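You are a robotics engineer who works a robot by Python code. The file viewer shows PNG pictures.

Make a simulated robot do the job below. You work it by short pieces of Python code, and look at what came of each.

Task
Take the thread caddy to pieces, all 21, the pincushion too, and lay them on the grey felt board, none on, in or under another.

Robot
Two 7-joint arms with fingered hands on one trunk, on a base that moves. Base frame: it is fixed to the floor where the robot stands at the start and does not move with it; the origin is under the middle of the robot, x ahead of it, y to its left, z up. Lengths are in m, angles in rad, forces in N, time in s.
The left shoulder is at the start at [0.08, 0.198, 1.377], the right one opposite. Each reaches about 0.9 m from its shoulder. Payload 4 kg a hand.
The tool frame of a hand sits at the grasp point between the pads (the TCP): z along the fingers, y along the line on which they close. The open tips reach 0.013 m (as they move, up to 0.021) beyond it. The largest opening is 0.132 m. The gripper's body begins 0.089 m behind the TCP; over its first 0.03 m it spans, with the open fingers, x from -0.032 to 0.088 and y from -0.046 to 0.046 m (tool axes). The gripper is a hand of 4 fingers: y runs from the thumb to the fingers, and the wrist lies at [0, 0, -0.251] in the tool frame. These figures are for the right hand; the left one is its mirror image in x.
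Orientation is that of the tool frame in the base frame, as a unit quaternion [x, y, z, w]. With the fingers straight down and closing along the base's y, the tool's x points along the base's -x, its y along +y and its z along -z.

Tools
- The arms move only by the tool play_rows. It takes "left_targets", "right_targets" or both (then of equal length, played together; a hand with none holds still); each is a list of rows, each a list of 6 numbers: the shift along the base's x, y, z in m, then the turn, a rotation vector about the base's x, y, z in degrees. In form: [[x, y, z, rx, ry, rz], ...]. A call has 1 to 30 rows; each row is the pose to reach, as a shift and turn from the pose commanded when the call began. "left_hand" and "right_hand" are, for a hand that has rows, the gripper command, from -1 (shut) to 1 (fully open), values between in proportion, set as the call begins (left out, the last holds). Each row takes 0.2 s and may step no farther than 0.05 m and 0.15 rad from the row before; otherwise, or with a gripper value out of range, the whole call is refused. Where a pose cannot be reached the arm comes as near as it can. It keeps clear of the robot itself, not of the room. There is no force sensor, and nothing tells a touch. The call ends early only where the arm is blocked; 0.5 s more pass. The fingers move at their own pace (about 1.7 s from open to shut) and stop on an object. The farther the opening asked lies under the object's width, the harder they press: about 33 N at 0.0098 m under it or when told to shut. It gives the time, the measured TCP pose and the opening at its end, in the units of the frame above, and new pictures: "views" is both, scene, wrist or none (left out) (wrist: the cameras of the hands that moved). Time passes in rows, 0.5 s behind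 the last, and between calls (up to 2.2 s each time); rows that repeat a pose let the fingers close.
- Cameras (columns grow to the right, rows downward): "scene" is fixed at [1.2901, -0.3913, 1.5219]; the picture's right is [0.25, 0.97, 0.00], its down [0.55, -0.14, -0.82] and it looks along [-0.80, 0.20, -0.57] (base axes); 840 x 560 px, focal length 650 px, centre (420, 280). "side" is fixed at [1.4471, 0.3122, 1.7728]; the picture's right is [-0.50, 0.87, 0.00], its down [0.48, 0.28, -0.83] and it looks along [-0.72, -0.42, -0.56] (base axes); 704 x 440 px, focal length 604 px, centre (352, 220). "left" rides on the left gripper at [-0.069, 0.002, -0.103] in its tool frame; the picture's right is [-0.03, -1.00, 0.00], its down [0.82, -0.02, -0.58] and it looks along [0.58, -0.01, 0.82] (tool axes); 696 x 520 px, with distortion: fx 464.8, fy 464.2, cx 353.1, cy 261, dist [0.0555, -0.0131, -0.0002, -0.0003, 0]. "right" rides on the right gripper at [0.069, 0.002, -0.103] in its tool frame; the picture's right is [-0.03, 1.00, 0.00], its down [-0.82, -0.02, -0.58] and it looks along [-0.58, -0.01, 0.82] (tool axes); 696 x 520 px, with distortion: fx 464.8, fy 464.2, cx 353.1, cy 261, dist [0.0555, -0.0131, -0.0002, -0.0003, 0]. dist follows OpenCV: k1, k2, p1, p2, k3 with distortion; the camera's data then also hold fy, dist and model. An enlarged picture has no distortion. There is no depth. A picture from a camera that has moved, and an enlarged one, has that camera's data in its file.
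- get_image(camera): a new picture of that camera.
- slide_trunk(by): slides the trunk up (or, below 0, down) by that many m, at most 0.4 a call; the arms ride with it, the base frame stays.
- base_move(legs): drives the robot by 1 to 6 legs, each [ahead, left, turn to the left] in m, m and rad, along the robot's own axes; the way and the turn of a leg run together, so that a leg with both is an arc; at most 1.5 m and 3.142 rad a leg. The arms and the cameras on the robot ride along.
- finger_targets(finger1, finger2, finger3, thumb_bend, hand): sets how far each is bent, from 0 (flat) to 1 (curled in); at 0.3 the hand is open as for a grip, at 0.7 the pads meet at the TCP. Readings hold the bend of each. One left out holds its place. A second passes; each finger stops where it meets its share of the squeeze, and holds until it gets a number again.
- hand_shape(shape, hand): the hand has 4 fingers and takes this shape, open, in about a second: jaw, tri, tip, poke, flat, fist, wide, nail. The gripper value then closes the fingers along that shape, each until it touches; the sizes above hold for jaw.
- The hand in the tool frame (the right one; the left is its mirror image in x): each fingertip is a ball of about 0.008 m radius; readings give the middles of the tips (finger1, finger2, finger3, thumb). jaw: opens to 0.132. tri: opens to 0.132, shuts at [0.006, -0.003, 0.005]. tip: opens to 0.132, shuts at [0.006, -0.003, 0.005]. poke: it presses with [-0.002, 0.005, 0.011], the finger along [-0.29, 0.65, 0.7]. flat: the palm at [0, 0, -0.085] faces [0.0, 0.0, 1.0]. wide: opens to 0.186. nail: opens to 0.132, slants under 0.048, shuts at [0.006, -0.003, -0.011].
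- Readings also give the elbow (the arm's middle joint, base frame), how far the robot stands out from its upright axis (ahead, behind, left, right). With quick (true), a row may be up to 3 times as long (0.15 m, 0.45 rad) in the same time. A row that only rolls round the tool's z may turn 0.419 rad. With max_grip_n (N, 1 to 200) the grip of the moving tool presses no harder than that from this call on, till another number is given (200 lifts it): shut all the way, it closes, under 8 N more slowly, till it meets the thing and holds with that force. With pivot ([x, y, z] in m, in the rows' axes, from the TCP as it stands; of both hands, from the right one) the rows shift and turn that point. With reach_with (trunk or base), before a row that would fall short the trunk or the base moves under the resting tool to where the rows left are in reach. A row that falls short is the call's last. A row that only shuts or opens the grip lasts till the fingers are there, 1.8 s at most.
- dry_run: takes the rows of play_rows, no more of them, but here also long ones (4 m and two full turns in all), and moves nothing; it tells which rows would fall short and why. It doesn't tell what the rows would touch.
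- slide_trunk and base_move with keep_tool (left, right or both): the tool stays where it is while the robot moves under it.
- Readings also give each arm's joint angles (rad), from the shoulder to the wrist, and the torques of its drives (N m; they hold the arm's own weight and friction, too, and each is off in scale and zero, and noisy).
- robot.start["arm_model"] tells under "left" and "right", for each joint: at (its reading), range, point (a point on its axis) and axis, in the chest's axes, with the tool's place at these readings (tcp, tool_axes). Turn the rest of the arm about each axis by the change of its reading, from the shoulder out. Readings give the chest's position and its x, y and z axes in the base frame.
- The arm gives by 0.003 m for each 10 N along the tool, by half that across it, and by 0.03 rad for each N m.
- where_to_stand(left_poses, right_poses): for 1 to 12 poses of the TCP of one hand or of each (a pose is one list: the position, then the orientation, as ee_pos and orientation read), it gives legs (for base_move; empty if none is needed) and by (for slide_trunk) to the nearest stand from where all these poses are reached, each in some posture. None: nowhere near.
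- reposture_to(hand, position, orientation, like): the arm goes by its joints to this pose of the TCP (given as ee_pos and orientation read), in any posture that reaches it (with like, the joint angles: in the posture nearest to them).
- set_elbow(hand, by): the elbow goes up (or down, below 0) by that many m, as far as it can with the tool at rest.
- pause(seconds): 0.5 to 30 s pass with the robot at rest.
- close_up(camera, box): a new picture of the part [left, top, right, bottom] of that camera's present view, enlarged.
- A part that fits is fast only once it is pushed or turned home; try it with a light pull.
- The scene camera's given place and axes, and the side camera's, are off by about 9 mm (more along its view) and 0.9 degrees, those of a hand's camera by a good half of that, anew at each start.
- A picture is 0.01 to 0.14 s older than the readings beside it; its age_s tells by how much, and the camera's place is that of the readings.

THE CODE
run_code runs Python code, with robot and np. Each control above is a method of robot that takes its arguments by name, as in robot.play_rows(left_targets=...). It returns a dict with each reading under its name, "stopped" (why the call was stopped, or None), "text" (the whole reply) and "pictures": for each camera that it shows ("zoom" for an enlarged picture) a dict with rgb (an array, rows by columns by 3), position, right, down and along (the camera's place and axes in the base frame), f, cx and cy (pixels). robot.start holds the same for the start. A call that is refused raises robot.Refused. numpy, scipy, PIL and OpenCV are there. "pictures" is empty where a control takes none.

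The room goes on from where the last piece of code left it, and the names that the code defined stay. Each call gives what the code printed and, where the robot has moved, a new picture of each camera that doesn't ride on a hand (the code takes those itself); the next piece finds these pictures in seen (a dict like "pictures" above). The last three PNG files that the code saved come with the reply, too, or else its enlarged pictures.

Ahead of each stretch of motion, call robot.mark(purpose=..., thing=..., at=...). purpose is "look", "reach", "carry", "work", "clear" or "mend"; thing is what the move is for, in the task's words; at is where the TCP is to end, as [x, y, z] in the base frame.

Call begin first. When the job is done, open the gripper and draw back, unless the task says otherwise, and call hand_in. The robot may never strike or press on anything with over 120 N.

Request:
begin()

```text
The code runs in /workdir/runs/start0.
t: 0.0
left_ee_pos: [0.3725, 0.1157, 0.9861]
left_orientation: [0.0, 1.0, 0.001, -0.001]
left_width: 0.1316
left_shape: jaw
left_bend: [0.3, 0.3, 0.3, 0.3]
left_fingertips: [[-0.0182, 0.0741, 0.0048], [0.0183, 0.0741, 0.0052], [0.0186, -0.0741, 0.005], [-0.0179, -0.0747, 0.005]]
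left_joint angles: [-0.272, -0.799, 1.433, 1.365, 2.032, 2.655, -2.409]
left_joint torques: [-0.19, 4.61, 10.35, 6.57, -0.05, 0.02, 0.07]
left_elbow: [0.085, 0.1954, 1.1455]
right_ee_pos: [0.3788, -0.2578, 0.9869]
right_orientation: [0.0, 1.0, 0.0, 0.0]
right_width: 0.1318
right_shape: jaw
right_bend: [0.3, 0.3, 0.3, 0.3]
right_fingertips: [[0.0184, 0.0741, 0.0048], [-0.0182, 0.0747, 0.0049], [-0.0177, -0.0738, 0.005], [0.0183, -0.0737, 0.0052]]
right_joint angles: [0.197, -0.691, 1.293, 1.449, 1.88, 2.826, 0.112]
right_joint torques: [-3.13, 3.61, 11.45, 6.3, -0.16, 0.05, -0.12]
right_elbow: [0.0961, -0.2009, 1.1306]
trunk travel left (down, up): [-0.786, 0.054]
robot x, y, heading: [-0.0011, -0.001, 0.004]
stands out: [0.465, 0.275, 0.297, 0.34]
chest position: [0.0016, -0.0005, 1.3774]
chest axes: [[1.0, 0.0, -0.001], [0.0, 1.0, 0.0002], [0.001, -0.0002, 1.0]]
at 0 s; pictures: scene, side
```

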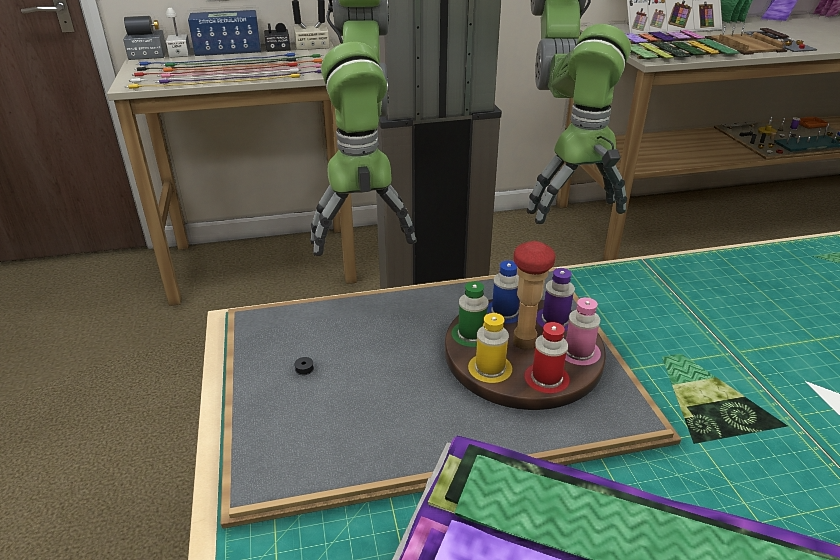

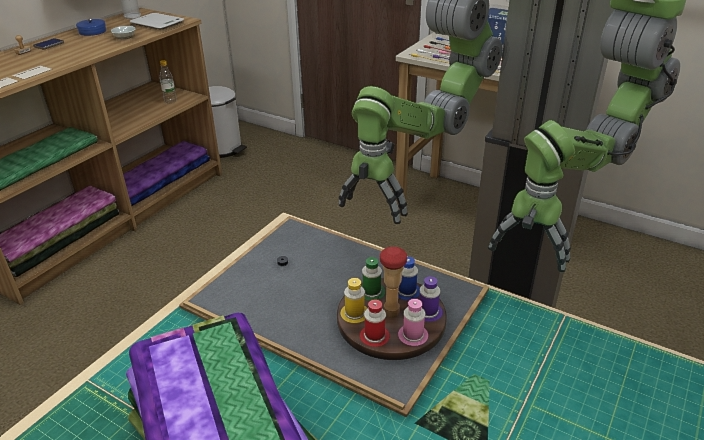

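```python
from PIL import Image
print(robot.start.keys())
for k,v in robot.start['pictures'].items():
    print(k,{a:b for a,b in v.items() if a!='rgb'})
z=robot.close_up(camera='scene',box=[430,225,630,415])
print(z['text'])
p=z['pictures']['zoom']; print(p['rgb'].shape)
Image.fromarray(p['rgb']).save('z1.png')
z2=robot.close_up(camera='side',box=[320,235,470,365])
Image.fromarray(z2['pictures']['zoom']['rgb']).save('z2.png')
z3=robot.close_up(camera='scene',box=[254,330,354,400])
Image.fromarray(z3['pictures']['zoom']['rgb']).save('z3.png')
print(robot.start['arm_model'])
```

```text
dict_keys(['stopped', 'text', 't', 'left_ee_pos', 'left_orientation', 'left_width', 'left_shape', 'left_bend', 'left_fingertips', 'left_joint angles', 'left_joint torques', 'left_elbow', 'right_ee_pos', 'right_orientation', 'right_width', 'right_shape', 'right_bend', 'right_fingertips', 'right_joint angles', 'right_joint torques', 'right_elbow', 'trunk travel left (down, up)', 'robot x, y, heading', 'stands out', 'chest position', 'chest axes', 'pictures', 'arm_model'])
scene {'position': array([ 1.2901, -0.3913,  1.5219]), 'right': array([0.248 , 0.9688, 0.    ]), 'down': array([ 0.5481, -0.1403, -0.8246]), 'along': array([-0.7988,  0.2045, -0.5657]), 'f': 650.2, 'cx': 420.0, 'cy': 280.0, 'age_s': 0.086}
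right {'position': array([ 0.3125, -0.2565,  1.0911]), 'right': array([0.0258, 0.9997, 0.0011]), 'down': array([ 0.8176, -0.0218,  0.5754]), 'along': array([ 0.5752, -0.0139, -0.8178]), 'f': 464.8, 'cx': 353.1, 'cy': 261.0, 'fy': 464.2, 'dist': array([ 0.0555, -0.0131, -0.0002, -0.0003,  0.    ]), 'model': 'radial', 'age_s': 0.033}
left {'position': array([0.4394, 0.1194, 1.09  ]), 'right': array([ 2.580e-02, -9.997e-01,  4.000e-04]), 'down': array([-0.8154, -0.0208,  0.5784]), 'along': array([-0.5782, -0.0153, -0.8157]), 'f': 464.8, 'cx': 353.1, 'cy': 261.0, 'fy': 464.2, 'dist': array([ 0.0555, -0.0131, -0.0002, -0.0003,  0.    ]), 'model': 'radial', 'age_s': 0.054}
side {'position': array([1.4471, 0.3122, 1.7728]), 'right': array([-0.5012,  0.8653,  0.    ]), 'down': array([ 0.4836,  0.2802, -0.8292]), 'along': array([-0.7175, -0.4156, -0.5589]), 'f': 604.4, 'cx': 352.0, 'cy': 220.0, 'age_s': 0.056}
2.95 times; it has an f, cx and cy of its own
(560, 840, 3)
{'left': {'at': [-0.27192, -0.80006, 1.43204, 1.36397, 2.03174, 2.65465, -2.40873], 'range': [[-1.8675, 1.8675], [-1.15192, 2.16421], [-0.45379, 1.65806], [0.03491, 2.56563], [-2.86234, 2.86234], [-2.86234, 2.86234], [-3.00197, 3.00197]], 'point': [[0.0785, 0.1979, 0.1002], [0.0786, 0.1978, 0.0002], [-0.0373, 0.2302, -0.117], [0.0863, 0.1957, -0.231], [0.1863, 0.1678, -0.2235], [0.3683, 0.1171, -0.1377], [0.3684, 0.1171, -0.2077]], 'axis': [[-0.001, 0.0002, 1.0], [-0.2686, -0.9633, -0.0001], [-0.2686, -0.9633, -0.0001], [-0.2686, -0.9633, -0.0001], [-0.8771, 0.2446, -0.4134], [-0.6441, 0.5794, 0.4994], [-0.001, 0.0002, 1.0]], 'slides': [False, False, False, False, False, False, False], 'tcp': [0.3686, 0.117, -0.389], 'tool_axes': [[-1.0, -0.0001, -0.001], [-0.0001, 1.0, -0.0002], [0.001, -0.0002, -1.0]]}, 'right':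 {'at': [0.19722, -0.6915, 1.29381, 1.44932, 1.87972, 2.82516, 0.1117], 'range': [[-1.8675, 1.8675], [-1.15192, 2.16421], [-0.45379, 1.65806], [0.03491, 2.56563], [-2.86234, 2.86234], [-2.86234, 2.86234], [-3.00197, 3.00197]], 'point': [[0.0785, -0.1972, 0.1003], [0.0786, -0.1972, 0.0003], [-0.0263, -0.1763, -0.1292], [0.0963, -0.2008, -0.247], [0.1975, -0.221, -0.2337], [0.3778, -0.257, -0.1375], [0.3779, -0.257, -0.2075]], 'axis': [[0.001, -0.0002, -1.0], [-0.1959, -0.9806, 0.0], [-0.1959, -0.9806, 0.0], [-0.1959, -0.9806, 0.0], [0.8689, -0.1736, 0.4636], [0.8612, 0.0964, -0.499], [0.0013, -0.0002, -1.0]], 'slides': [False, False, False, False, False, False, False], 'tcp': [0.3781, -0.257, -0.3889], 'tool_axes': [[-1.0, 0.0001, -0.0013], [0.0001, 1.0, -0.0002], [0.0013, -0.0002, -1.0]]}}
at 0 s; pictures: z1.png, z2.png, z3.png
```

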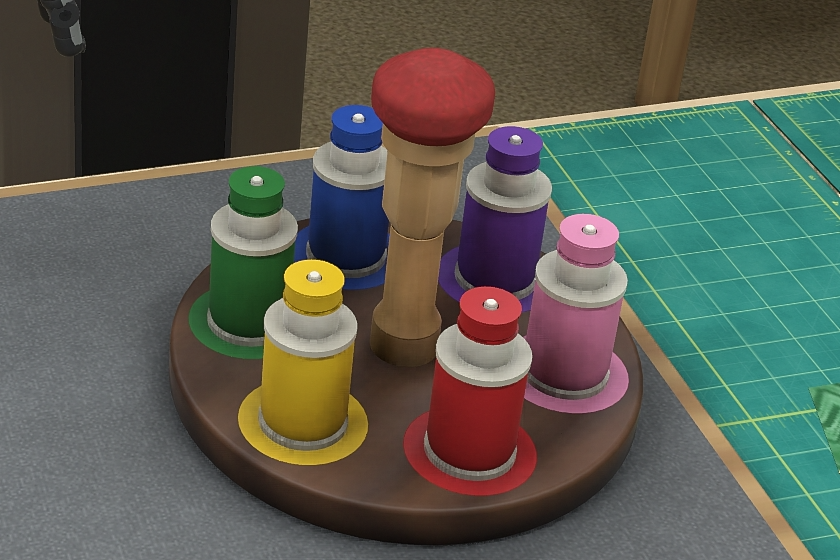

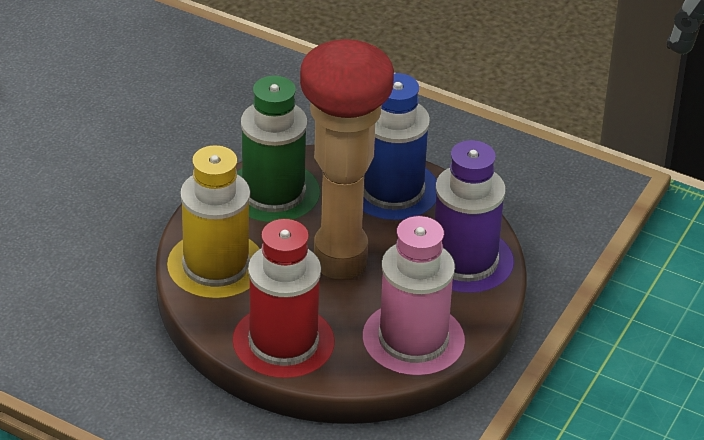

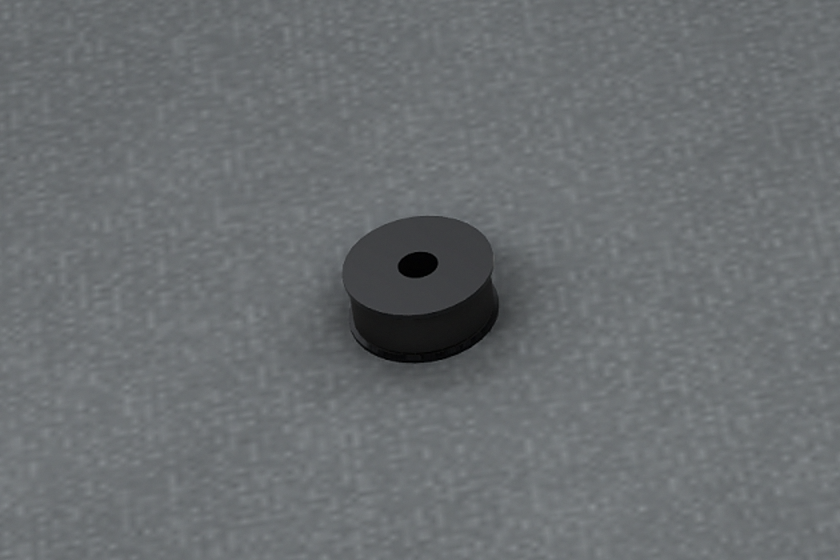

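```python
import cv2, pickle
def save(p,name):
    Image.fromarray(p['rgb']).save(name)
r=robot.get_image(camera='right')['pictures']['right']; save(r,'r.png')
l=robot.get_image(camera='left')['pictures']['left']; save(l,'l.png')
z=robot.close_up(camera='scene',box=[480,235,600,355])['pictures']['zoom']; save(z,'z1.png')
print({a:b for a,b in z.items() if a!='rgb'})
```

```text
{'position': array([ 1.2901, -0.3913,  1.5219]), 'right': array([0.248 , 0.9688, 0.    ]), 'down': array([ 0.5481, -0.1403, -0.8246]), 'along': array([-0.7988,  0.2045, -0.5657]), 'f': 3034.3, 'cx': -140.0, 'cy': 210.0, 'age_s': 0.086}
at 0 s; pictures: r.png, l.png, z1.png
```

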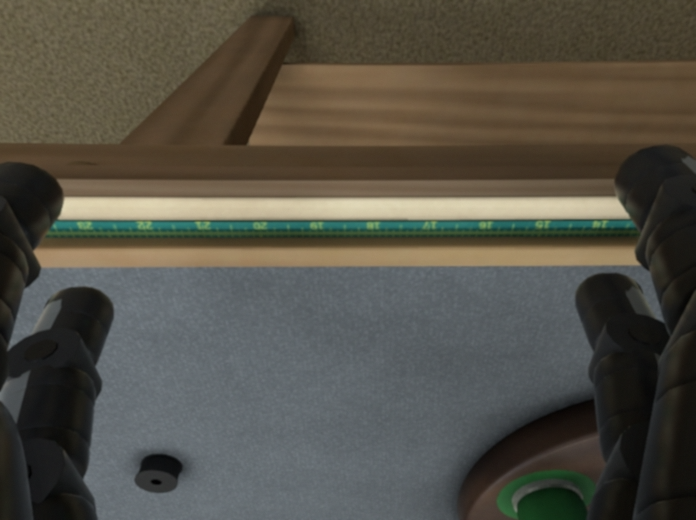

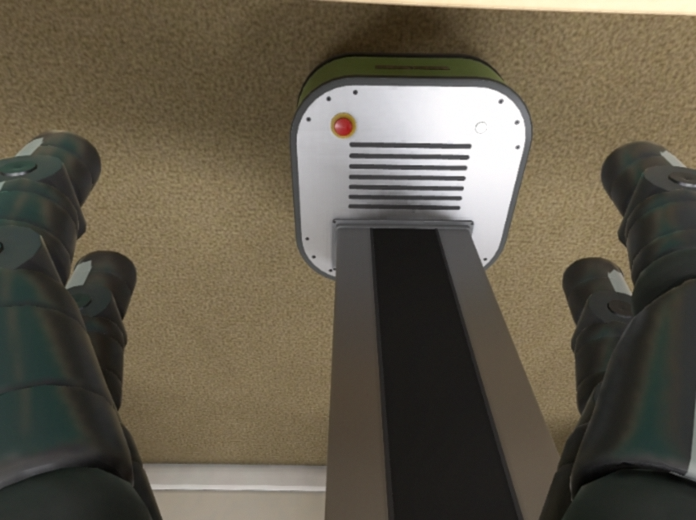

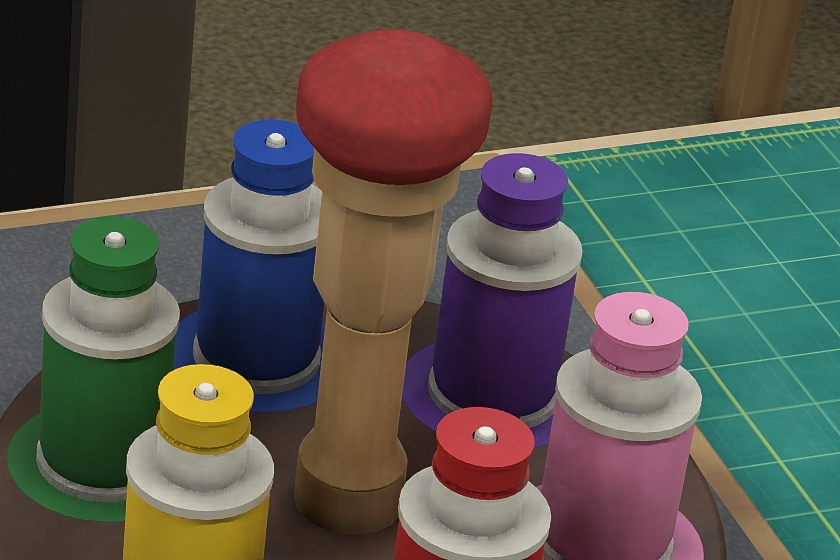

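```python
z=robot.close_up(camera='scene',box=[460,330,580,410])['pictures']['zoom']; save(z,'z1.png')
print({a:b for a,b in z.items() if a!='rgb'})
z=robot.close_up(camera='side',box=[345,240,445,305])['pictures']['zoom']; save(z,'z2.png')
z=robot.close_up(camera='side',box=[345,295,445,360])['pictures']['zoom']; save(z,'z3.png')
```

```text
{'position': array([ 1.2901, -0.3913,  1.5219]), 'right': array([0.248 , 0.9688, 0.    ]), 'down': array([ 0.5481, -0.1403, -0.8246]), 'along': array([-0.7988,  0.2045, -0.5657]), 'f': 4551.4, 'cx': -280.0, 'cy': -350.0, 'age_s': 0.086}
at 0 s; pictures: z1.png, z2.png, z3.png
```

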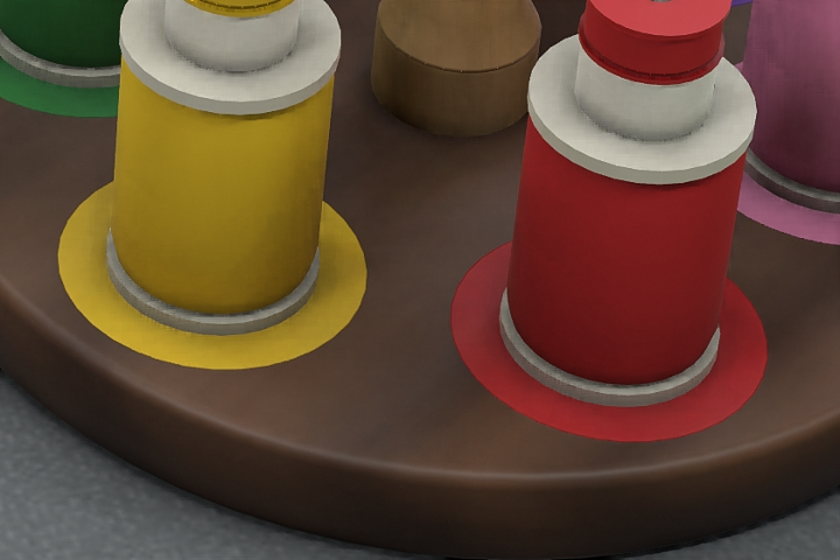

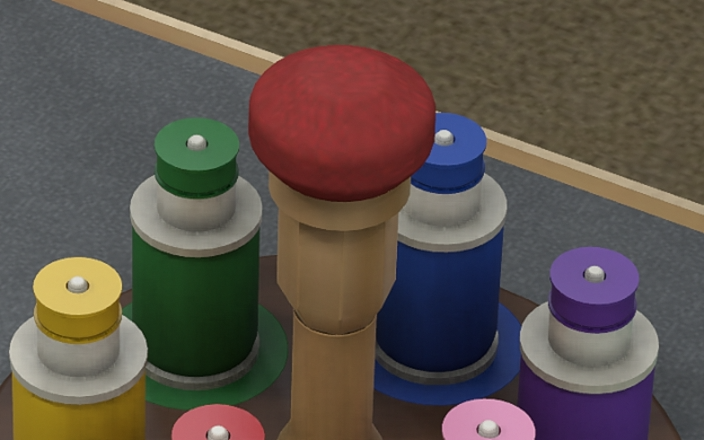

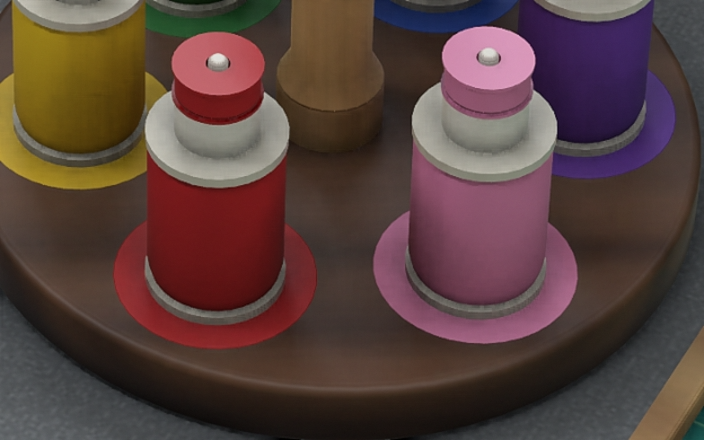

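```python
from scipy.spatial.transform import Rotation as Rot
from scipy.optimize import least_squares
S0=robot.start['pictures']
def ray(c,u,v):
    if 'dist' in c and c.get('dist') is not None and np.any(c['dist']):
        K=np.array([[c['f'],0,c['cx']],[0,c.get('fy',c['f']),c['cy']],[0,0,1]])
        x,y=cv2.undistortPoints(np.array([[[u,v]]],float),K,np.array(c['dist'],float))[0,0]
    else:
        x=(u-c['cx'])/c['f']; y=(v-c['cy'])/c.get('fy',c['f'])
    d=c['right']*x+c['down']*y+c['along']
    return np.array(c['position']),d/np.linalg.norm(d)
def proj(c,P):
    q=np.array(P)-c['position']; x=q@c['right']/(q@c['along']); y=q@c['down']/(q@c['along'])
    if 'dist' in c and c.get('dist') is not None:
        k=c['dist']; r2=x*x+y*y; s=1+k[0]*r2+k[1]*r2*r2
        x,y=x*s+2*k[2]*x*y+k[3]*(r2+2*x*x), y*s+k[2]*(r2+2*y*y)+2*k[3]*x*y
    return np.array([c['cx']+c['f']*x,c['cy']+c.get('fy',c['f'])*y])
def tri(rays):
    A=np.zeros((3,3));b=np.zeros(3)
    for o,d in rays:
        M=np.eye(3)-np.outer(d,d);A+=M;b+=M@o
    P=np.linalg.solve(A,b)
    return P,[np.linalg.norm(np.cross(P-o,d)) for o,d in rays]
def onz(c,u,v,z):
    o,d=ray(c,u,v); return o+d*(z-o[2])/d[2]
zs=robot.close_up(camera='scene',box=[430,225,630,415])['pictures']['zoom']
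zd=robot.close_up(camera='side',box=[320,235,470,365])['pictures']['zoom']
ps={'green':(257,181),'blue':(358,118),'purple':(515,139),'pink':(589,229),'red':(490,304),'yellow':(314,277)}
pd={'green':(274,88),'blue':(398,85),'purple':(473,153),'pink':(420,231),'red':(285,234),'yellow':(215,159)}
for k in ps:
    print(k,tri([ray(zs,*ps[k]),ray(zd,*pd[k])]))
sc,sd=S0['scene'],S0['side']
print('black',tri([ray(sc,303.8,363),ray(sd,282.5,259.5)]), tri([ray(sc,303.8,363),ray(S0['right'],157,480)]))
for a,b in [((227,309),(288,214)),((221,519),(181,303)),((680,437),(407,410))]:
    print(tri([ray(sc,*a),ray(sd,*b)]))
z=robot.close_up(camera='scene',box=[290,170,440,270])['pictures']['zoom']; 
def tips(st,h):
    R=Rot.from_quat(st[h+'_orientation']); return np.array(st[h+'_ee_pos'])+R.apply(np.array(st[h+'_fingertips']))
def mark_img(c,pts,name,col=(255,0,0)):
    im=c['rgb'].copy()
    for P in pts:
        u,v=proj(c,P); cv2.drawMarker(im,(int(round(u)),int(round(v))),col,cv2.MARKER_CROSS,12,1)
    Image.fromarray(im).save(name)
mark_img(z,tips(robot.start,'right'),'z1.png')
z=robot.close_up(camera='scene',box=[505,140,655,240])['pictures']['zoom']; 
mark_img(z,tips(robot.start,'left'),'z2.png')
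z=robot.close_up(camera='side',box=[325,160,435,230])['pictures']['zoom']; 
mark_img(z,tips(robot.start,'right'),'z3.png')
```

```text
green (array([ 0.59361431, -0.13734354,  1.01399507]), [np.float64(0.007634662640452396), np.float64(0.0076346626404523825)])
blue (array([ 0.55637042, -0.07327886,  1.01566682]), [np.float64(0.008022734677069095), np.float64(0.008022734677069274)])
purple (array([ 0.59455861, -0.00794207,  1.01745645]), [np.float64(0.008233701396325331), np.float64(0.008233701396325233)])
pink (array([ 0.66954602, -0.00631897,  1.01717478]), [np.float64(0.00821702409394267), np.float64(0.008217024093942756)])
red (array([ 0.70602724, -0.07011754,  1.014937  ]), [np.float64(0.008017486977767394), np.float64(0.008017486977767375)])
yellow (array([ 0.66787975, -0.13575174,  1.01314019]), [np.float64(0.007785280379164239), np.float64(0.007785280379164246)])
black (array([ 0.57605777, -0.3797252 ,  0.91224526]), [np.float64(0.007597586491910393), np.float64(0.007597586491910483)]) (array([ 0.59771211, -0.38376978,  0.92351822]), [np.float64(0.0048720908378269085), np.float64(0.004872090837826967)])
(array([ 0.40393244, -0.48536235,  0.90307873]), [np.float64(0.008889590068461403), np.float64(0.008889590068461342)])
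(array([ 0.79168962, -0.49630964,  0.89274705]), [np.float64(0.008604332388316777), np.float64(0.008604332388316916)])
(array([0.82595552, 0.05504299, 0.91797643]), [np.float64(0.013008224241167862), np.float64(0.013008224241167744)])
at 0 s; pictures: z1.png, z2.png, z3.png
```

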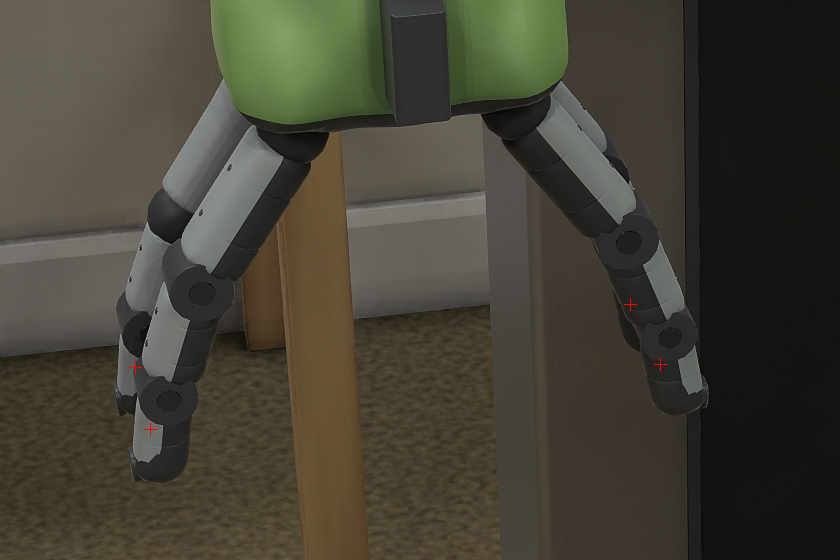

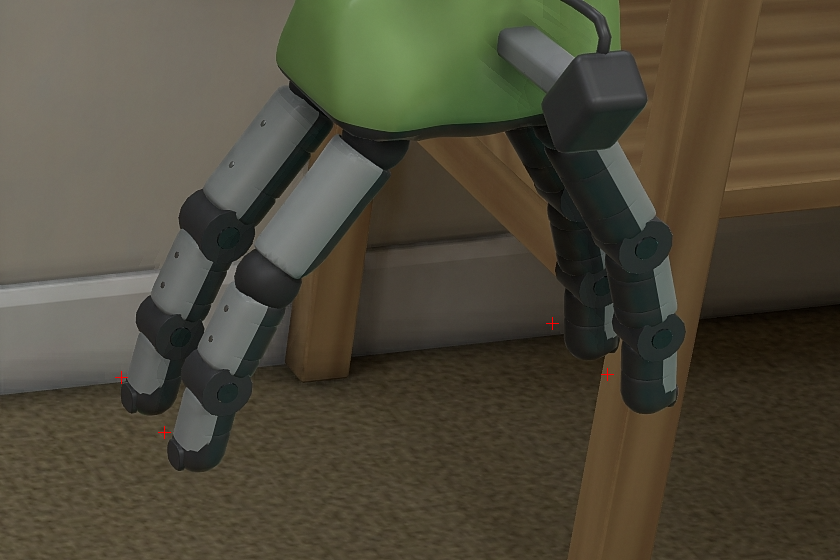

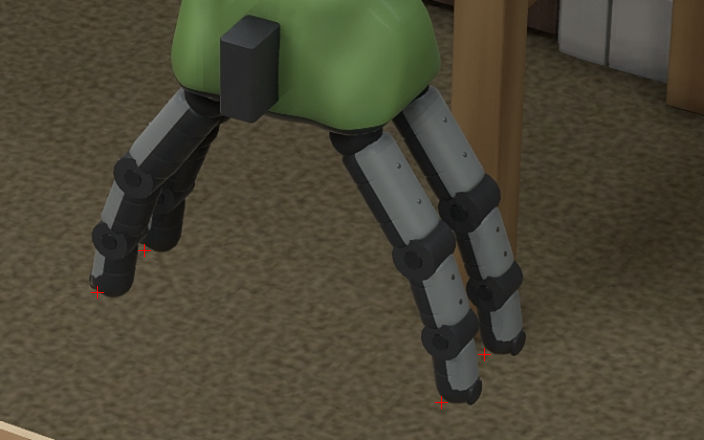

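```python
zA=robot.close_up(camera='scene',box=[290,170,440,270])['pictures']['zoom']
zB=robot.close_up(camera='scene',box=[505,140,655,240])['pictures']['zoom']
zC=robot.close_up(camera='side',box=[325,160,435,230])['pictures']['zoom']
zD=robot.close_up(camera='side',box=[475,205,585,275])['pictures']['zoom']
mark_img(zD,tips(robot.start,'left'),'z1.png')
for z in (zA,zB,zC,zD): print(z['f'],z['cx'],z['cy'],z['rgb'].shape)
zE=robot.close_up(camera='scene',box=[190,280,700,540])['pictures']['zoom']; save(zE,'z2.png')
zF=robot.close_up(camera='side',box=[170,200,510,425])['pictures']['zoom']; save(zF,'z3.png')
```

```text
3641.1 728.0 616.0 (560, 840, 3)
3641.1 -476.0 784.0 (560, 840, 3)
3799.4 176.0 377.1 (440, 704, 3)
3799.4 -766.9 94.3 (440, 704, 3)
at 0 s; pictures: z1.png, z2.png, z3.png
```

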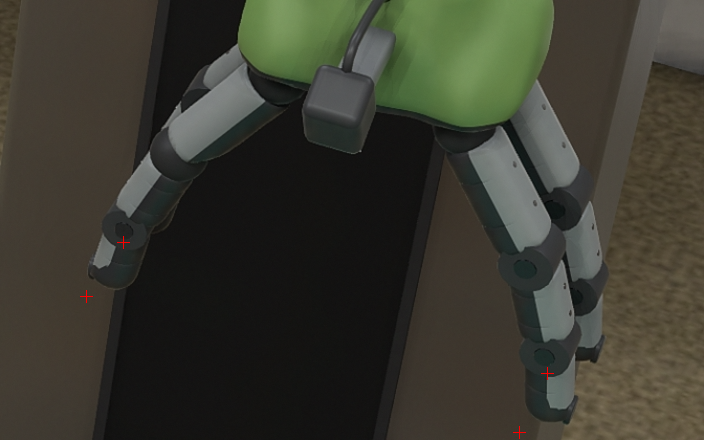

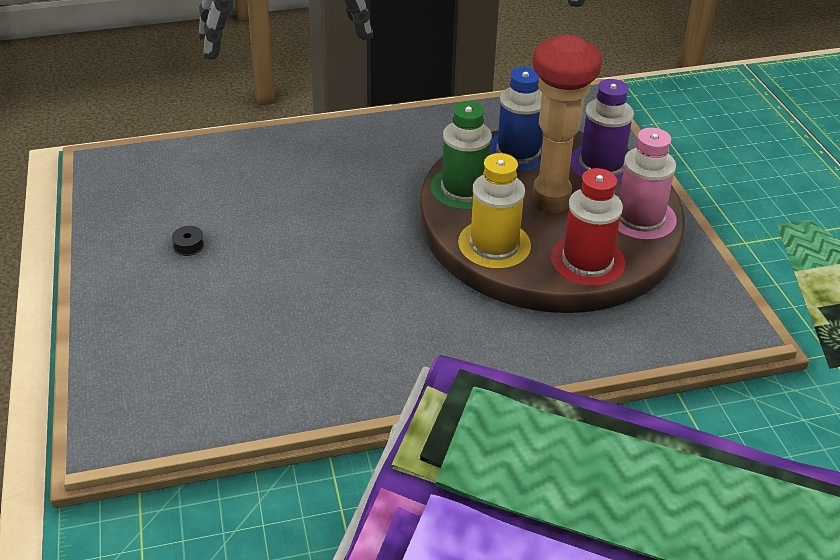

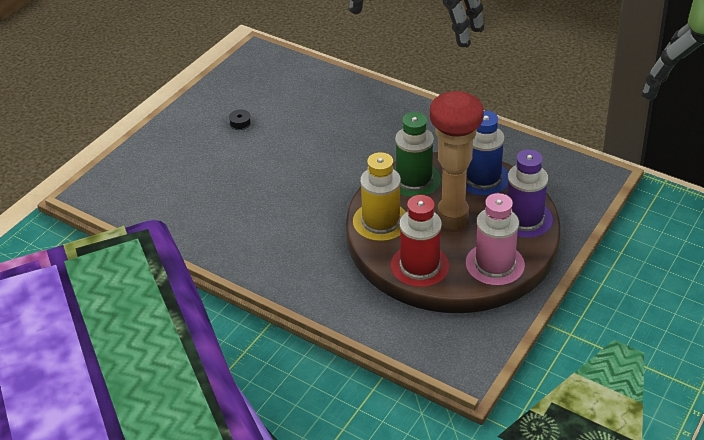

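```python
def montage(zl,name,cols=2,size=(420,280)):
    ims=[cv2.resize(z['rgb'],size,interpolation=cv2.INTER_AREA) for z in zl]
    rows=[np.hstack(ims[i:i+cols]) for i in range(0,len(ims),cols)]
    Image.fromarray(np.vstack(rows)).save(name)
def cu(cam,u,v,w,h):
    return robot.close_up(camera=cam,box=[u-w/2,v-h/2,u+w/2,v+h/2])['pictures']['zoom']
cs=[cu('scene',230,312,60,40),cu('scene',230,512,60,40),cu('scene',670,435,60,40),cu('scene',304,365,60,40)]
cd=[cu('side',290,218,64,40),cu('side',194,302,64,40),cu('side',404,404,64,40),cu('side',283,261,64,40)]
montage(cs,'z1.png'); montage(cd,'z2.png',size=(352,220))
for z in cs+cd: print(z['f'],z['cx'],z['cy'])
```

```text
9102.8 3080.0 -168.0
9102.8 3080.0 -2968.0
9102.8 -3080.0 -1890.0
9102.8 2044.0 -910.0
6648.9 1034.0 242.0
6648.9 2090.0 -682.0
6648.9 -220.0 -1804.0
6648.9 1111.0 -231.0
at 0 s; pictures: z1.png, z2.png
```

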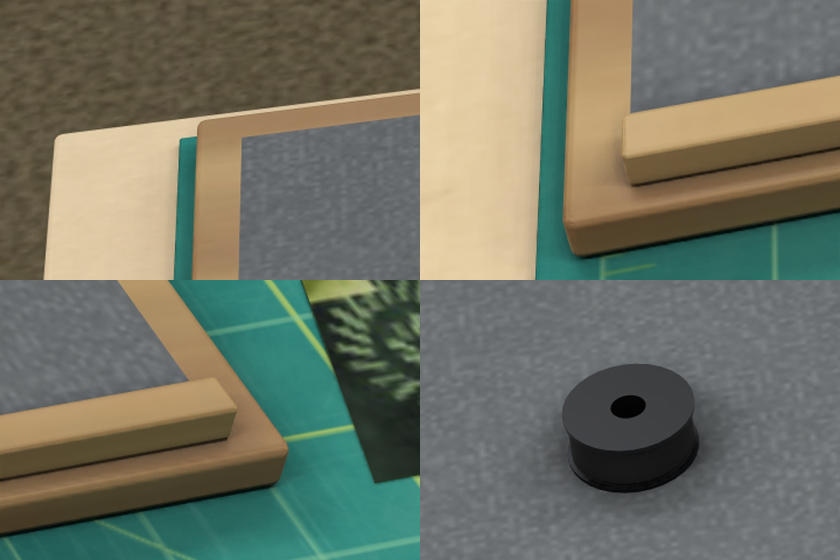

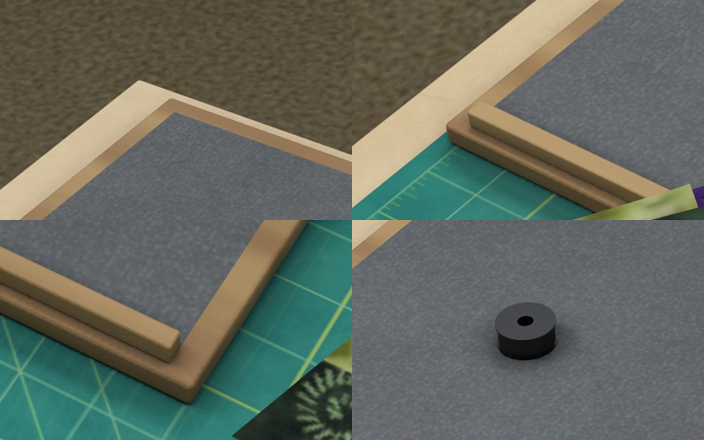

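```python
def corr(c,x):
    R=Rot.from_rotvec(x[3:6]); d=dict(c)
    d['position']=np.array(c['position'])+x[:3]
    for k in('right','down','along'): d[k]=R.apply(c[k])
    return d
TR=tips(robot.start,'right');TL=tips(robot.start,'left')
print(TR,TL)
for nm,z,T in(('A',zA,TR),('B',zB,TL),('C',zC,TR),('D',zD,TL)): print(nm,[proj(z,P).round() for P in T])
```

```text
[[ 0.3604 -0.1837  0.9821]
 [ 0.397  -0.1831  0.982 ]
 [ 0.3965 -0.3316  0.9819]
 [ 0.3605 -0.3315  0.9817]] [[0.39069051 0.18980949 0.98141182]
 [0.35418978 0.18981022 0.98108482]
 [0.35388989 0.04161011 0.98098902]
 [0.39038981 0.04101019 0.98091482]]
A [array([630., 304.]), array([660., 364.]), array([150., 429.]), array([135., 367.])]
B [array([607., 374.]), array([552., 323.]), array([121., 377.]), array([164., 432.])]
C [array([484., 354.]), array([441., 402.]), array([ 97., 292.]), array([144., 250.])]
D [array([519., 432.]), array([547., 373.]), array([123., 242.]), array([ 86., 296.])]
at 0 s; pictures: none, as the robot has not moved
```

```python
known=[('scene',zA,TR[1],(677,389)),('scene',zA,TR[2],(162,457)),('scene',zA,TR[3],(145,391)),
('scene',zB,TL[0],(647,388)),('scene',zB,TL[1],(590,335)),('scene',zB,TL[2],(151,390)),('scene',zB,TL[3],(200,446)),
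('side',zC,TR[0],(501,334)),('side',zC,TR[1],(457,383)),('side',zC,TR[2],(113,277)),('side',zC,TR[3],(161,232)),
('side',zD,TL[0],(548,400)),('side',zD,TL[3],(116,267))]
shared={}
for k in ps: shared[k]=[('scene',zs,ps[k]),('side',zd,pd[k])]
shared['felt']=[('scene',cs[0],(484,274)),('side',cd[0],(348,225))]
shared['table']=[('scene',cs[0],(110,270)),('side',cd[0],(278,160))]
shared['rail1']=[('scene',cs[1],(404,298)),('side',cd[1],(232,216))]
shared['rail2']=[('scene',cs[2],(474,258)),('side',cd[2],(340,252))]
shared['rail3']=[('scene',cs[2],(432,196)),('side',cd[2],(360,224))]
shared['black']=[('scene',cs[3],(416,253)),('side',cd[3],(347,202))]
names=list(shared)
P0=np.array([tri([ray(c,*uv) for _,c,uv in shared[k]])[0] for k in names])
def res(x):
    X={'scene':x[:6],'side':x[6:12]}; P=x[12:].reshape(-1,3); r=[]
    for n,c,Pk,uv in known: r+=list((proj(corr(c,X[n]),Pk)-uv)/c['f']/0.0009)
    for i,k in enumerate(names):
        for n,c,uv in shared[k]: r+=list((proj(corr(c,X[n]),P[i])-uv)/c['f']/0.0003)
    r+=list((P[:6,2]-P[:6,2].mean())/0.0003)
    r+=list((P[8:11,2]-P[8:11,2].mean())/0.0004)
    for n in X: r+=list(X[n][:3]/0.008)+list(X[n][3:]/0.01)
    return np.array(r)
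s=least_squares(res,np.r_[np.zeros(12),P0.ravel()])
print(s.cost,s.x[:12].round(4)); print(res(s.x)[:26].round(1))
CX={'scene':s.x[:6],'side':s.x[6:12]}
PP=dict(zip(names,s.x[12:].reshape(-1,3)))
for k in PP: print(k,PP[k].round(4))
C=np.mean([PP[k] for k in ps],0);print(C,[np.linalg.norm(PP[k]-C).round(4) for k in ps],[np.degrees(np.arctan2(*(PP[k]-C)[[1,0]])).round(1) for k in ps])
print(proj(S0['right'],PP['black']))
```

```text
13.903514157403617 [-0.0187  0.0029 -0.0093 -0.0046  0.0057  0.0011  0.0023 -0.0092 -0.0002
 -0.0059 -0.0091 -0.0082]
[ 0.8 -1.1 -0.7 -0.7 -0.   0.1  0.2 -0.4  0.1 -0.   0.2  0.6 -1.   0.6
  0.5 -0.   1.2 -0.1  0.3  0.1 -0.1  0.6 -0.3  0.1 -1.5  0.8]
green [ 0.5961 -0.1439  1.0159]
blue [ 0.5578 -0.0806  1.0158]
purple [ 0.5939 -0.0162  1.0158]
pink [ 0.6683 -0.0152  1.0159]
red [ 0.706  -0.0785  1.0158]
yellow [ 0.6699 -0.1428  1.0158]
felt [ 0.4258 -0.4706  0.9123]
table [ 0.3947 -0.5133  0.8985]
rail1 [ 0.8018 -0.4819  0.9206]
rail2 [0.8209 0.0369 0.9205]
rail3 [0.814  0.0372 0.9205]
black [ 0.5847 -0.3801  0.9233]
[ 0.63199996 -0.07954651  1.01584633] [np.float64(0.0737), np.float64(0.0742), np.float64(0.0739), np.float64(0.0739), np.float64(0.074), np.float64(0.0738)] [np.float64(-119.2), np.float64(-179.2), np.float64(121.0), np.float64(60.6), np.float64(0.8), np.float64(-59.1)]
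[166.18288147 466.75278711]
at 0 s; pictures: none, as the robot has not moved
```

```python
def CU(cam,box):
    z=robot.close_up(camera=cam,box=box)['pictures']['zoom']
    return corr(z,CX[cam]) if cam in CX else z
def circ(im,c,xy,r,z,col=(0,255,255)):
    t=np.linspace(0,2*np.pi,72)
    pts=np.array([proj(c,[xy[0]+r*np.cos(a),xy[1]+r*np.sin(a),z]) for a in t])
    for p in pts: cv2.circle(im,(int(round(p[0])),int(round(p[1]))),1,col,-1)
def fitcirc(c,xy,uvs):
    # radius and height of a level circle about a known axis
    def f(x): return [np.linalg.norm(onz(c,u,v,x[1])[:2]-xy[:2])-x[0] for u,v in uvs]
    s=least_squares(f,[0.02,0.98]); return s.x.round(4)
zr=CU('scene',[505,318,595,398]); save(zr,'z1.png')
zp=CU('scene',[480,236,590,306]); save(zp,'z2.png')
zq=CU('scene',[470,290,580,360]); save(zq,'z3.png')
```

```text
at 0 s; pictures: z1.png, z2.png, z3.png
```

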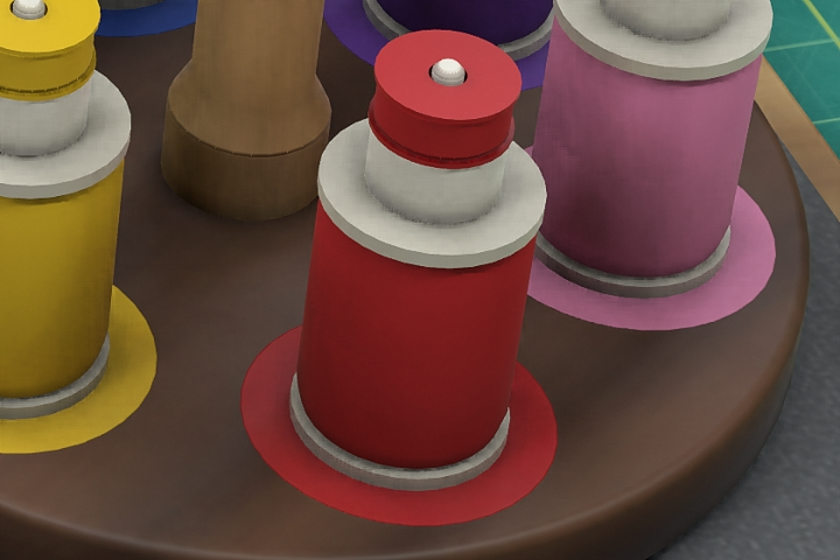

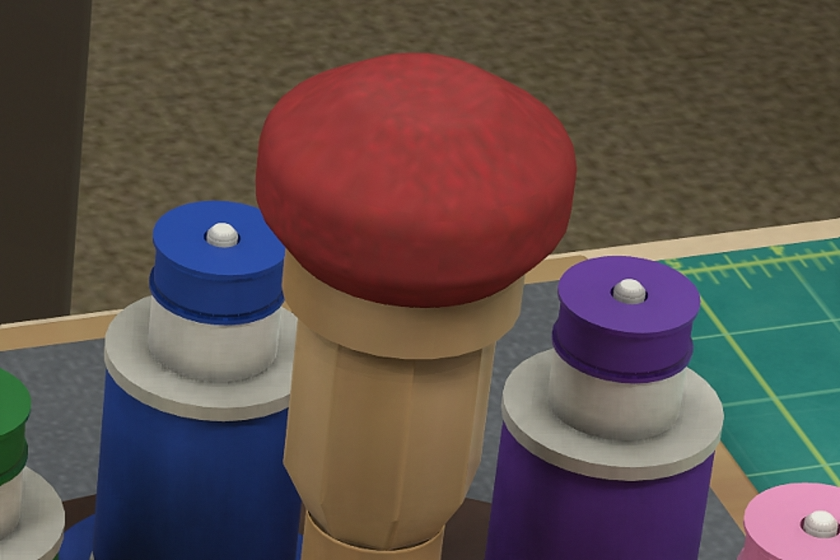

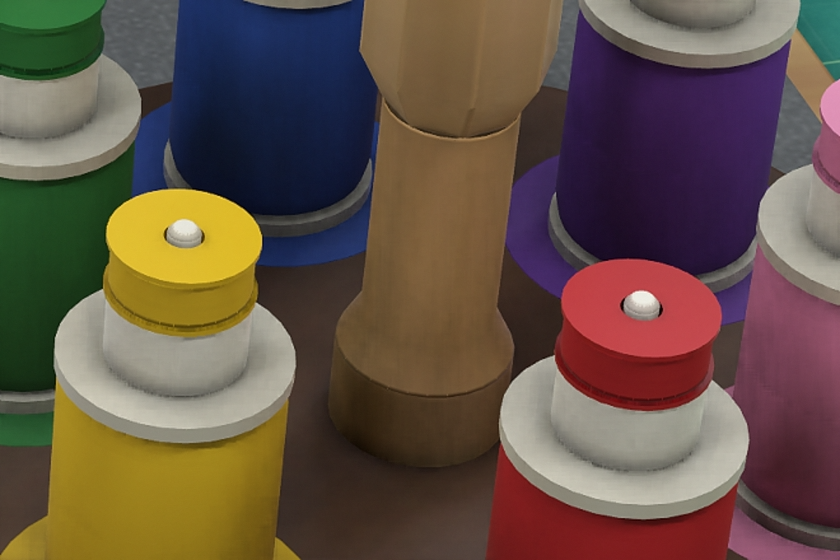

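```python
xy=PP['red']
print('bobbin top',fitcirc(zr,xy,[(375,70),(521,80),(447,30),(446,120)]))
print('bobbin bot',fitcirc(zr,xy,[(369,118),(514,135),(440,168),(400,158)]))
print('neck bot',fitcirc(zr,xy,[(365,178),(500,195),(432,224)]))
print('flange top',fitcirc(zr,xy,[(319,175),(547,197),(432,255)]))
print('flange bot',fitcirc(zr,xy,[(318,190),(545,212),(432,268)]))
print('low flange bot',fitcirc(zr,xy,[(290,412),(508,435),(400,490)]))
print('paint',fitcirc(zr,xy,[(241,397),(557,428),(400,524),(320,503)]))
print('pin w', 33/zr['f']*np.dot(xy-zr['position'],zr['along']), 'hole',38/zr['f']*np.dot(xy-zr['position'],zr['along']))
print('post foot',fitcirc(zq,C,[(329,402),(420,467),(370,452),(480,452)]))
print('post foot top',fitcirc(zq,C,[(335,342),(420,396),(513,350)]))
print('seam',fitcirc(zq,C,[(383,102),(450,139),(519,118)]))
print('handle low',fitcirc(zp,C,[(284,460),(481,475)]))
print('cup bot',fitcirc(zp,C,[(284,287),(400,359),(521,305)]))
print('cushion widest',fitcirc(zp,C,[(257,165),(576,175)]))
print('cushion bottom',fitcirc(zp,C,[(400,306),(300,262),(520,275)]))
print('black top', PP['black'])
zb=CU('scene',[430,300,630,420]); save(zb,'z1.png')
im=zp['rgb'].copy()
for r,z in[(0.0245,1.06),(0.0245,1.07),(0.015,1.08),(0.001,1.085),(0.0185,1.04)]: circ(im,zp,C,r,z)
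Image.fromarray(im).save('z2.png')
```

```text
bobbin top [0.0127 1.0154]
bobbin bot [0.0554 0.9559]
neck bot [0.0611 0.9381]
flange top [0.02  0.991]
flange bot [0.02   0.9881]
low flange bot [0.0199 0.9352]
paint [0.0288 0.9351]
pin w 0.005764533084682159 hole 0.00663794718842188
post foot [0.0157 0.9352]
post foot top [0.0159 0.9511]
seam [0.0717 0.9491]
handle low [0.0181 1.0191]
cup bot [0.0197 1.0501]
cushion widest [0.0264 1.0776]
cushion bottom [0.0939 0.9928]
black top [ 0.58473202 -0.38012187  0.92331722]
at 0 s; pictures: z1.png, z2.png
```

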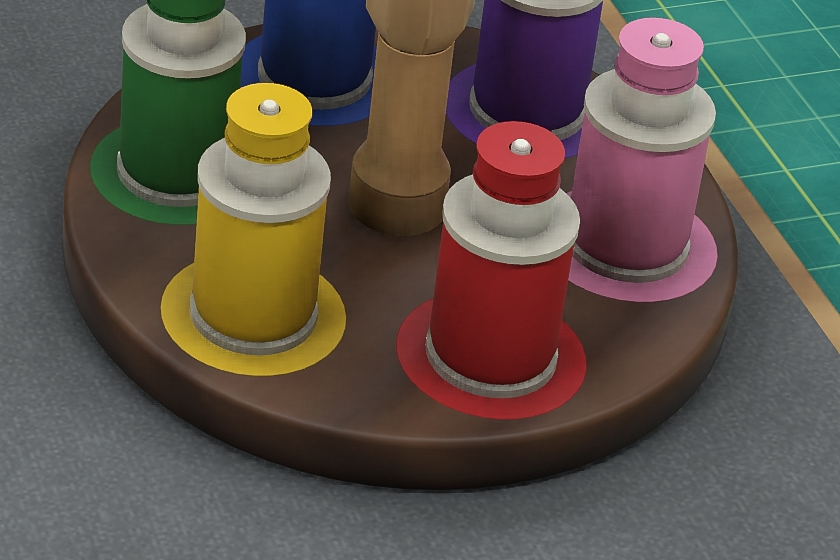

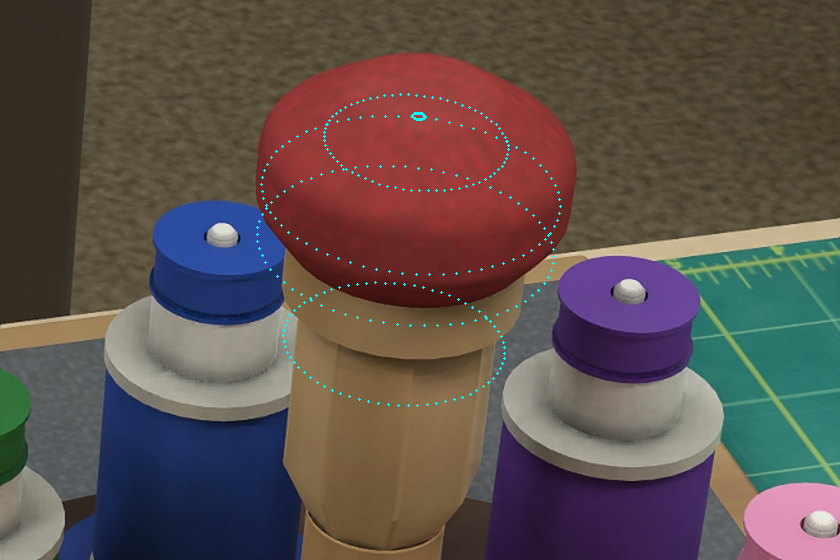

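```python
def fitcirc(c,xy,uvs,r0=0.012,z0=1.0):
    def f(x): return [np.linalg.norm(onz(c,u,v,x[1])[:2]-xy[:2])-x[0] for u,v in uvs]
    s=least_squares(f,[r0,z0],x_scale=0.001,bounds=([0,z0-0.012],[r0*1.5,z0+0.012])); return s.x.round(4),np.round(s.fun,4)
print('bobbin bot',fitcirc(zr,xy,[(369,118),(514,135),(440,168),(400,158)],0.0125,1.004))
print('neck bot',fitcirc(zr,xy,[(365,178),(500,195),(432,224)],0.012,0.991))
print('seam',fitcirc(zq,C,[(383,102),(450,139),(519,118)],0.012,1.0))
print('cushion bottom',fitcirc(zp,C,[(400,306),(300,262),(520,275)],0.021,1.06))
print('base top',fitcirc(zb,C,[(66,195),(400,440),(737,240),(200,385),(600,400)],0.115,0.935))
print('base bot',fitcirc(zb,C,[(63,240),(420,489),(200,424),(640,420)],0.115,0.915))
zz=CU('side',[360,240,430,345]);
im=zz['rgb'].copy()
for r,z in[(0.0264,1.0776),(0.0197,1.05),(0.018,1.019),(0.0118,1.003),(0.0157,0.9352),(0.001,1.093)]: circ(im,zz,C,r,z)
Image.fromarray(im).save('z2.png')
for P in [(0.706,-0.0785,1.01),(0.668,-0.015,1.01),(0.56,-0.08,1.01)]:
  print(robot.where_to_stand(right_poses=[list(P)+[0,1,0,0]])['text'])
```

```text
bobbin bot (array([0.0126, 1.0045]), array([-0.0004,  0.0004, -0.0001,  0.0002]))
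neck bot (array([0.0119, 0.9913]), array([-0.0003,  0.0003,  0.    ]))
seam (array([0.0122, 1.0051]), array([-0.0001, -0.    ,  0.0001]))
cushion bottom (array([0.0201, 1.0609]), array([ 0.0002, -0.0006,  0.0005]))
base top (array([0.1087, 0.9352]), array([ 0.0005,  0.0011,  0.0002,  0.0024, -0.0042]))
base bot (array([0.1083, 0.9162]), array([ 0.0015,  0.0022, -0.    , -0.0037]))
legs: [[0.15, 0.0, 0.0]]
by: 0.0
legs: [[0.15, 0.0, 0.0]]
by: 0.0
legs: []
by: 0.0
at 0 s; pictures: scene, side, z2.png
```

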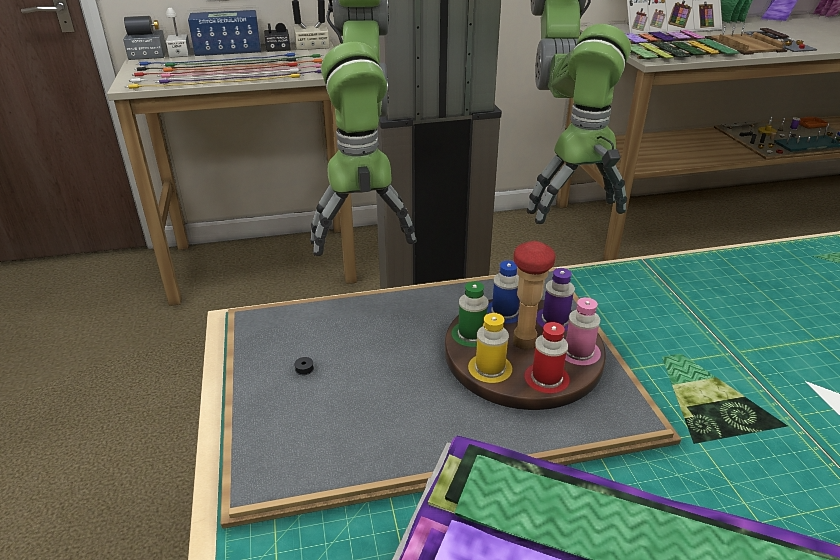

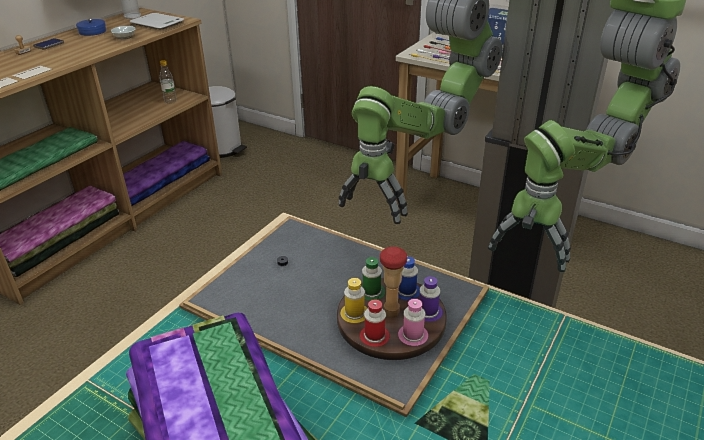

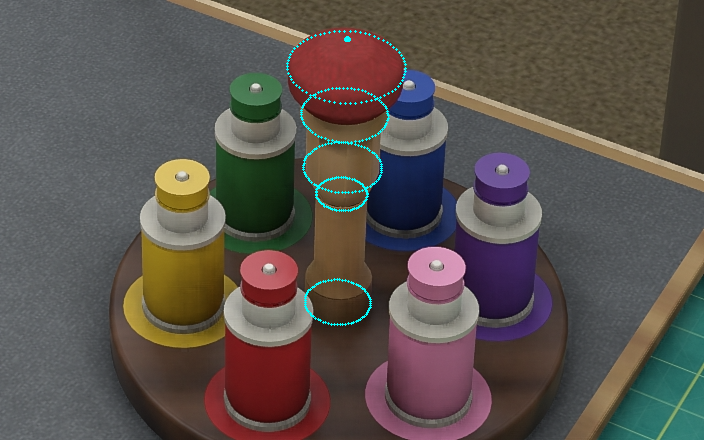

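```python
rc=S0['right']; lc=S0['left']
print('leg foot',onz(rc,255,15,0),onz(rc,296,17,0))
for z in (0.1,0.15,0.2,0.25,0.3,0.35): print(z,'shelf edge',onz(rc,283,65,z).round(3),onz(rc,690,62,z).round(3))
print('table edge',onz(rc,350,197,0.90),onz(lc,600,12,0.90))
for z in (0.05,0.1,0.15,0.2,0.25,0.3): print(z,'base front',onz(lc,410,56,z).round(3),onz(lc,410,79,z).round(3),onz(lc,292,150,z).round(3),onz(lc,532,130,z).round(3))
# fabric stack
scC=corr(S0['scene'],CX['scene']); sdC=corr(S0['side'],CX['side'])
print('fabric',tri([ray(scC,457,436),ray(sdC,246,315)]))
print('felt far corner', onz(sdC,170+635/2.0706*1,200+175/2.0706,0.912) )
zF=CU('side',[450,270,510,310]); save(zF,'z1.png')
```

```text
leg foot [ 0.45269702 -0.46146456  0.        ] [ 0.45788122 -0.37728695  0.        ]
0.1 shelf edge [ 0.528 -0.401  0.1  ] [0.55  0.399 0.1  ]
0.15 shelf edge [ 0.517 -0.393  0.15 ] [0.538 0.366 0.15 ]
0.2 shelf edge [ 0.506 -0.386  0.2  ] [0.526 0.333 0.2  ]
0.25 shelf edge [ 0.495 -0.379  0.25 ] [0.514 0.3   0.25 ]
0.3 shelf edge [ 0.484 -0.372  0.3  ] [0.502 0.266 0.3  ]
0.35 shelf edge [ 0.473 -0.364  0.35 ] [0.49  0.233 0.35 ]
table edge [ 0.41101289 -0.26023919  0.9       ] [0.41582986 0.0306524  0.9       ]
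0.05 base front [ 0.226 -0.005  0.05 ] [ 0.181 -0.009  0.05 ] [0.017 0.251 0.05 ] [ 0.076 -0.296  0.05 ]
0.1 base front [0.237 0.001 0.1  ] [ 0.194 -0.003  0.1  ] [0.037 0.245 0.1  ] [ 0.094 -0.276  0.1  ]
0.15 base front [0.247 0.007 0.15 ] [0.206 0.003 0.15 ] [0.057 0.238 0.15 ] [ 0.111 -0.256  0.15 ]
0.2 base front [0.257 0.013 0.2  ] [0.219 0.009 0.2  ] [0.078 0.232 0.2  ] [ 0.129 -0.236  0.2  ]
0.25 base front [0.267 0.019 0.25 ] [0.231 0.016 0.25 ] [0.098 0.226 0.25 ] [ 0.146 -0.216  0.25 ]
0.3 base front [0.278 0.025 0.3  ] [0.243 0.022 0.3  ] [0.118 0.219 0.3  ] [ 0.164 -0.196  0.3  ]
fabric (array([ 0.86446103, -0.25100173,  1.04071456]), [np.float64(0.0007632117766538264), np.float64(0.0007632117766537943)])
felt far corner [0.4415817  0.03327386 0.912     ]
at 0 s; pictures: z1.png
```

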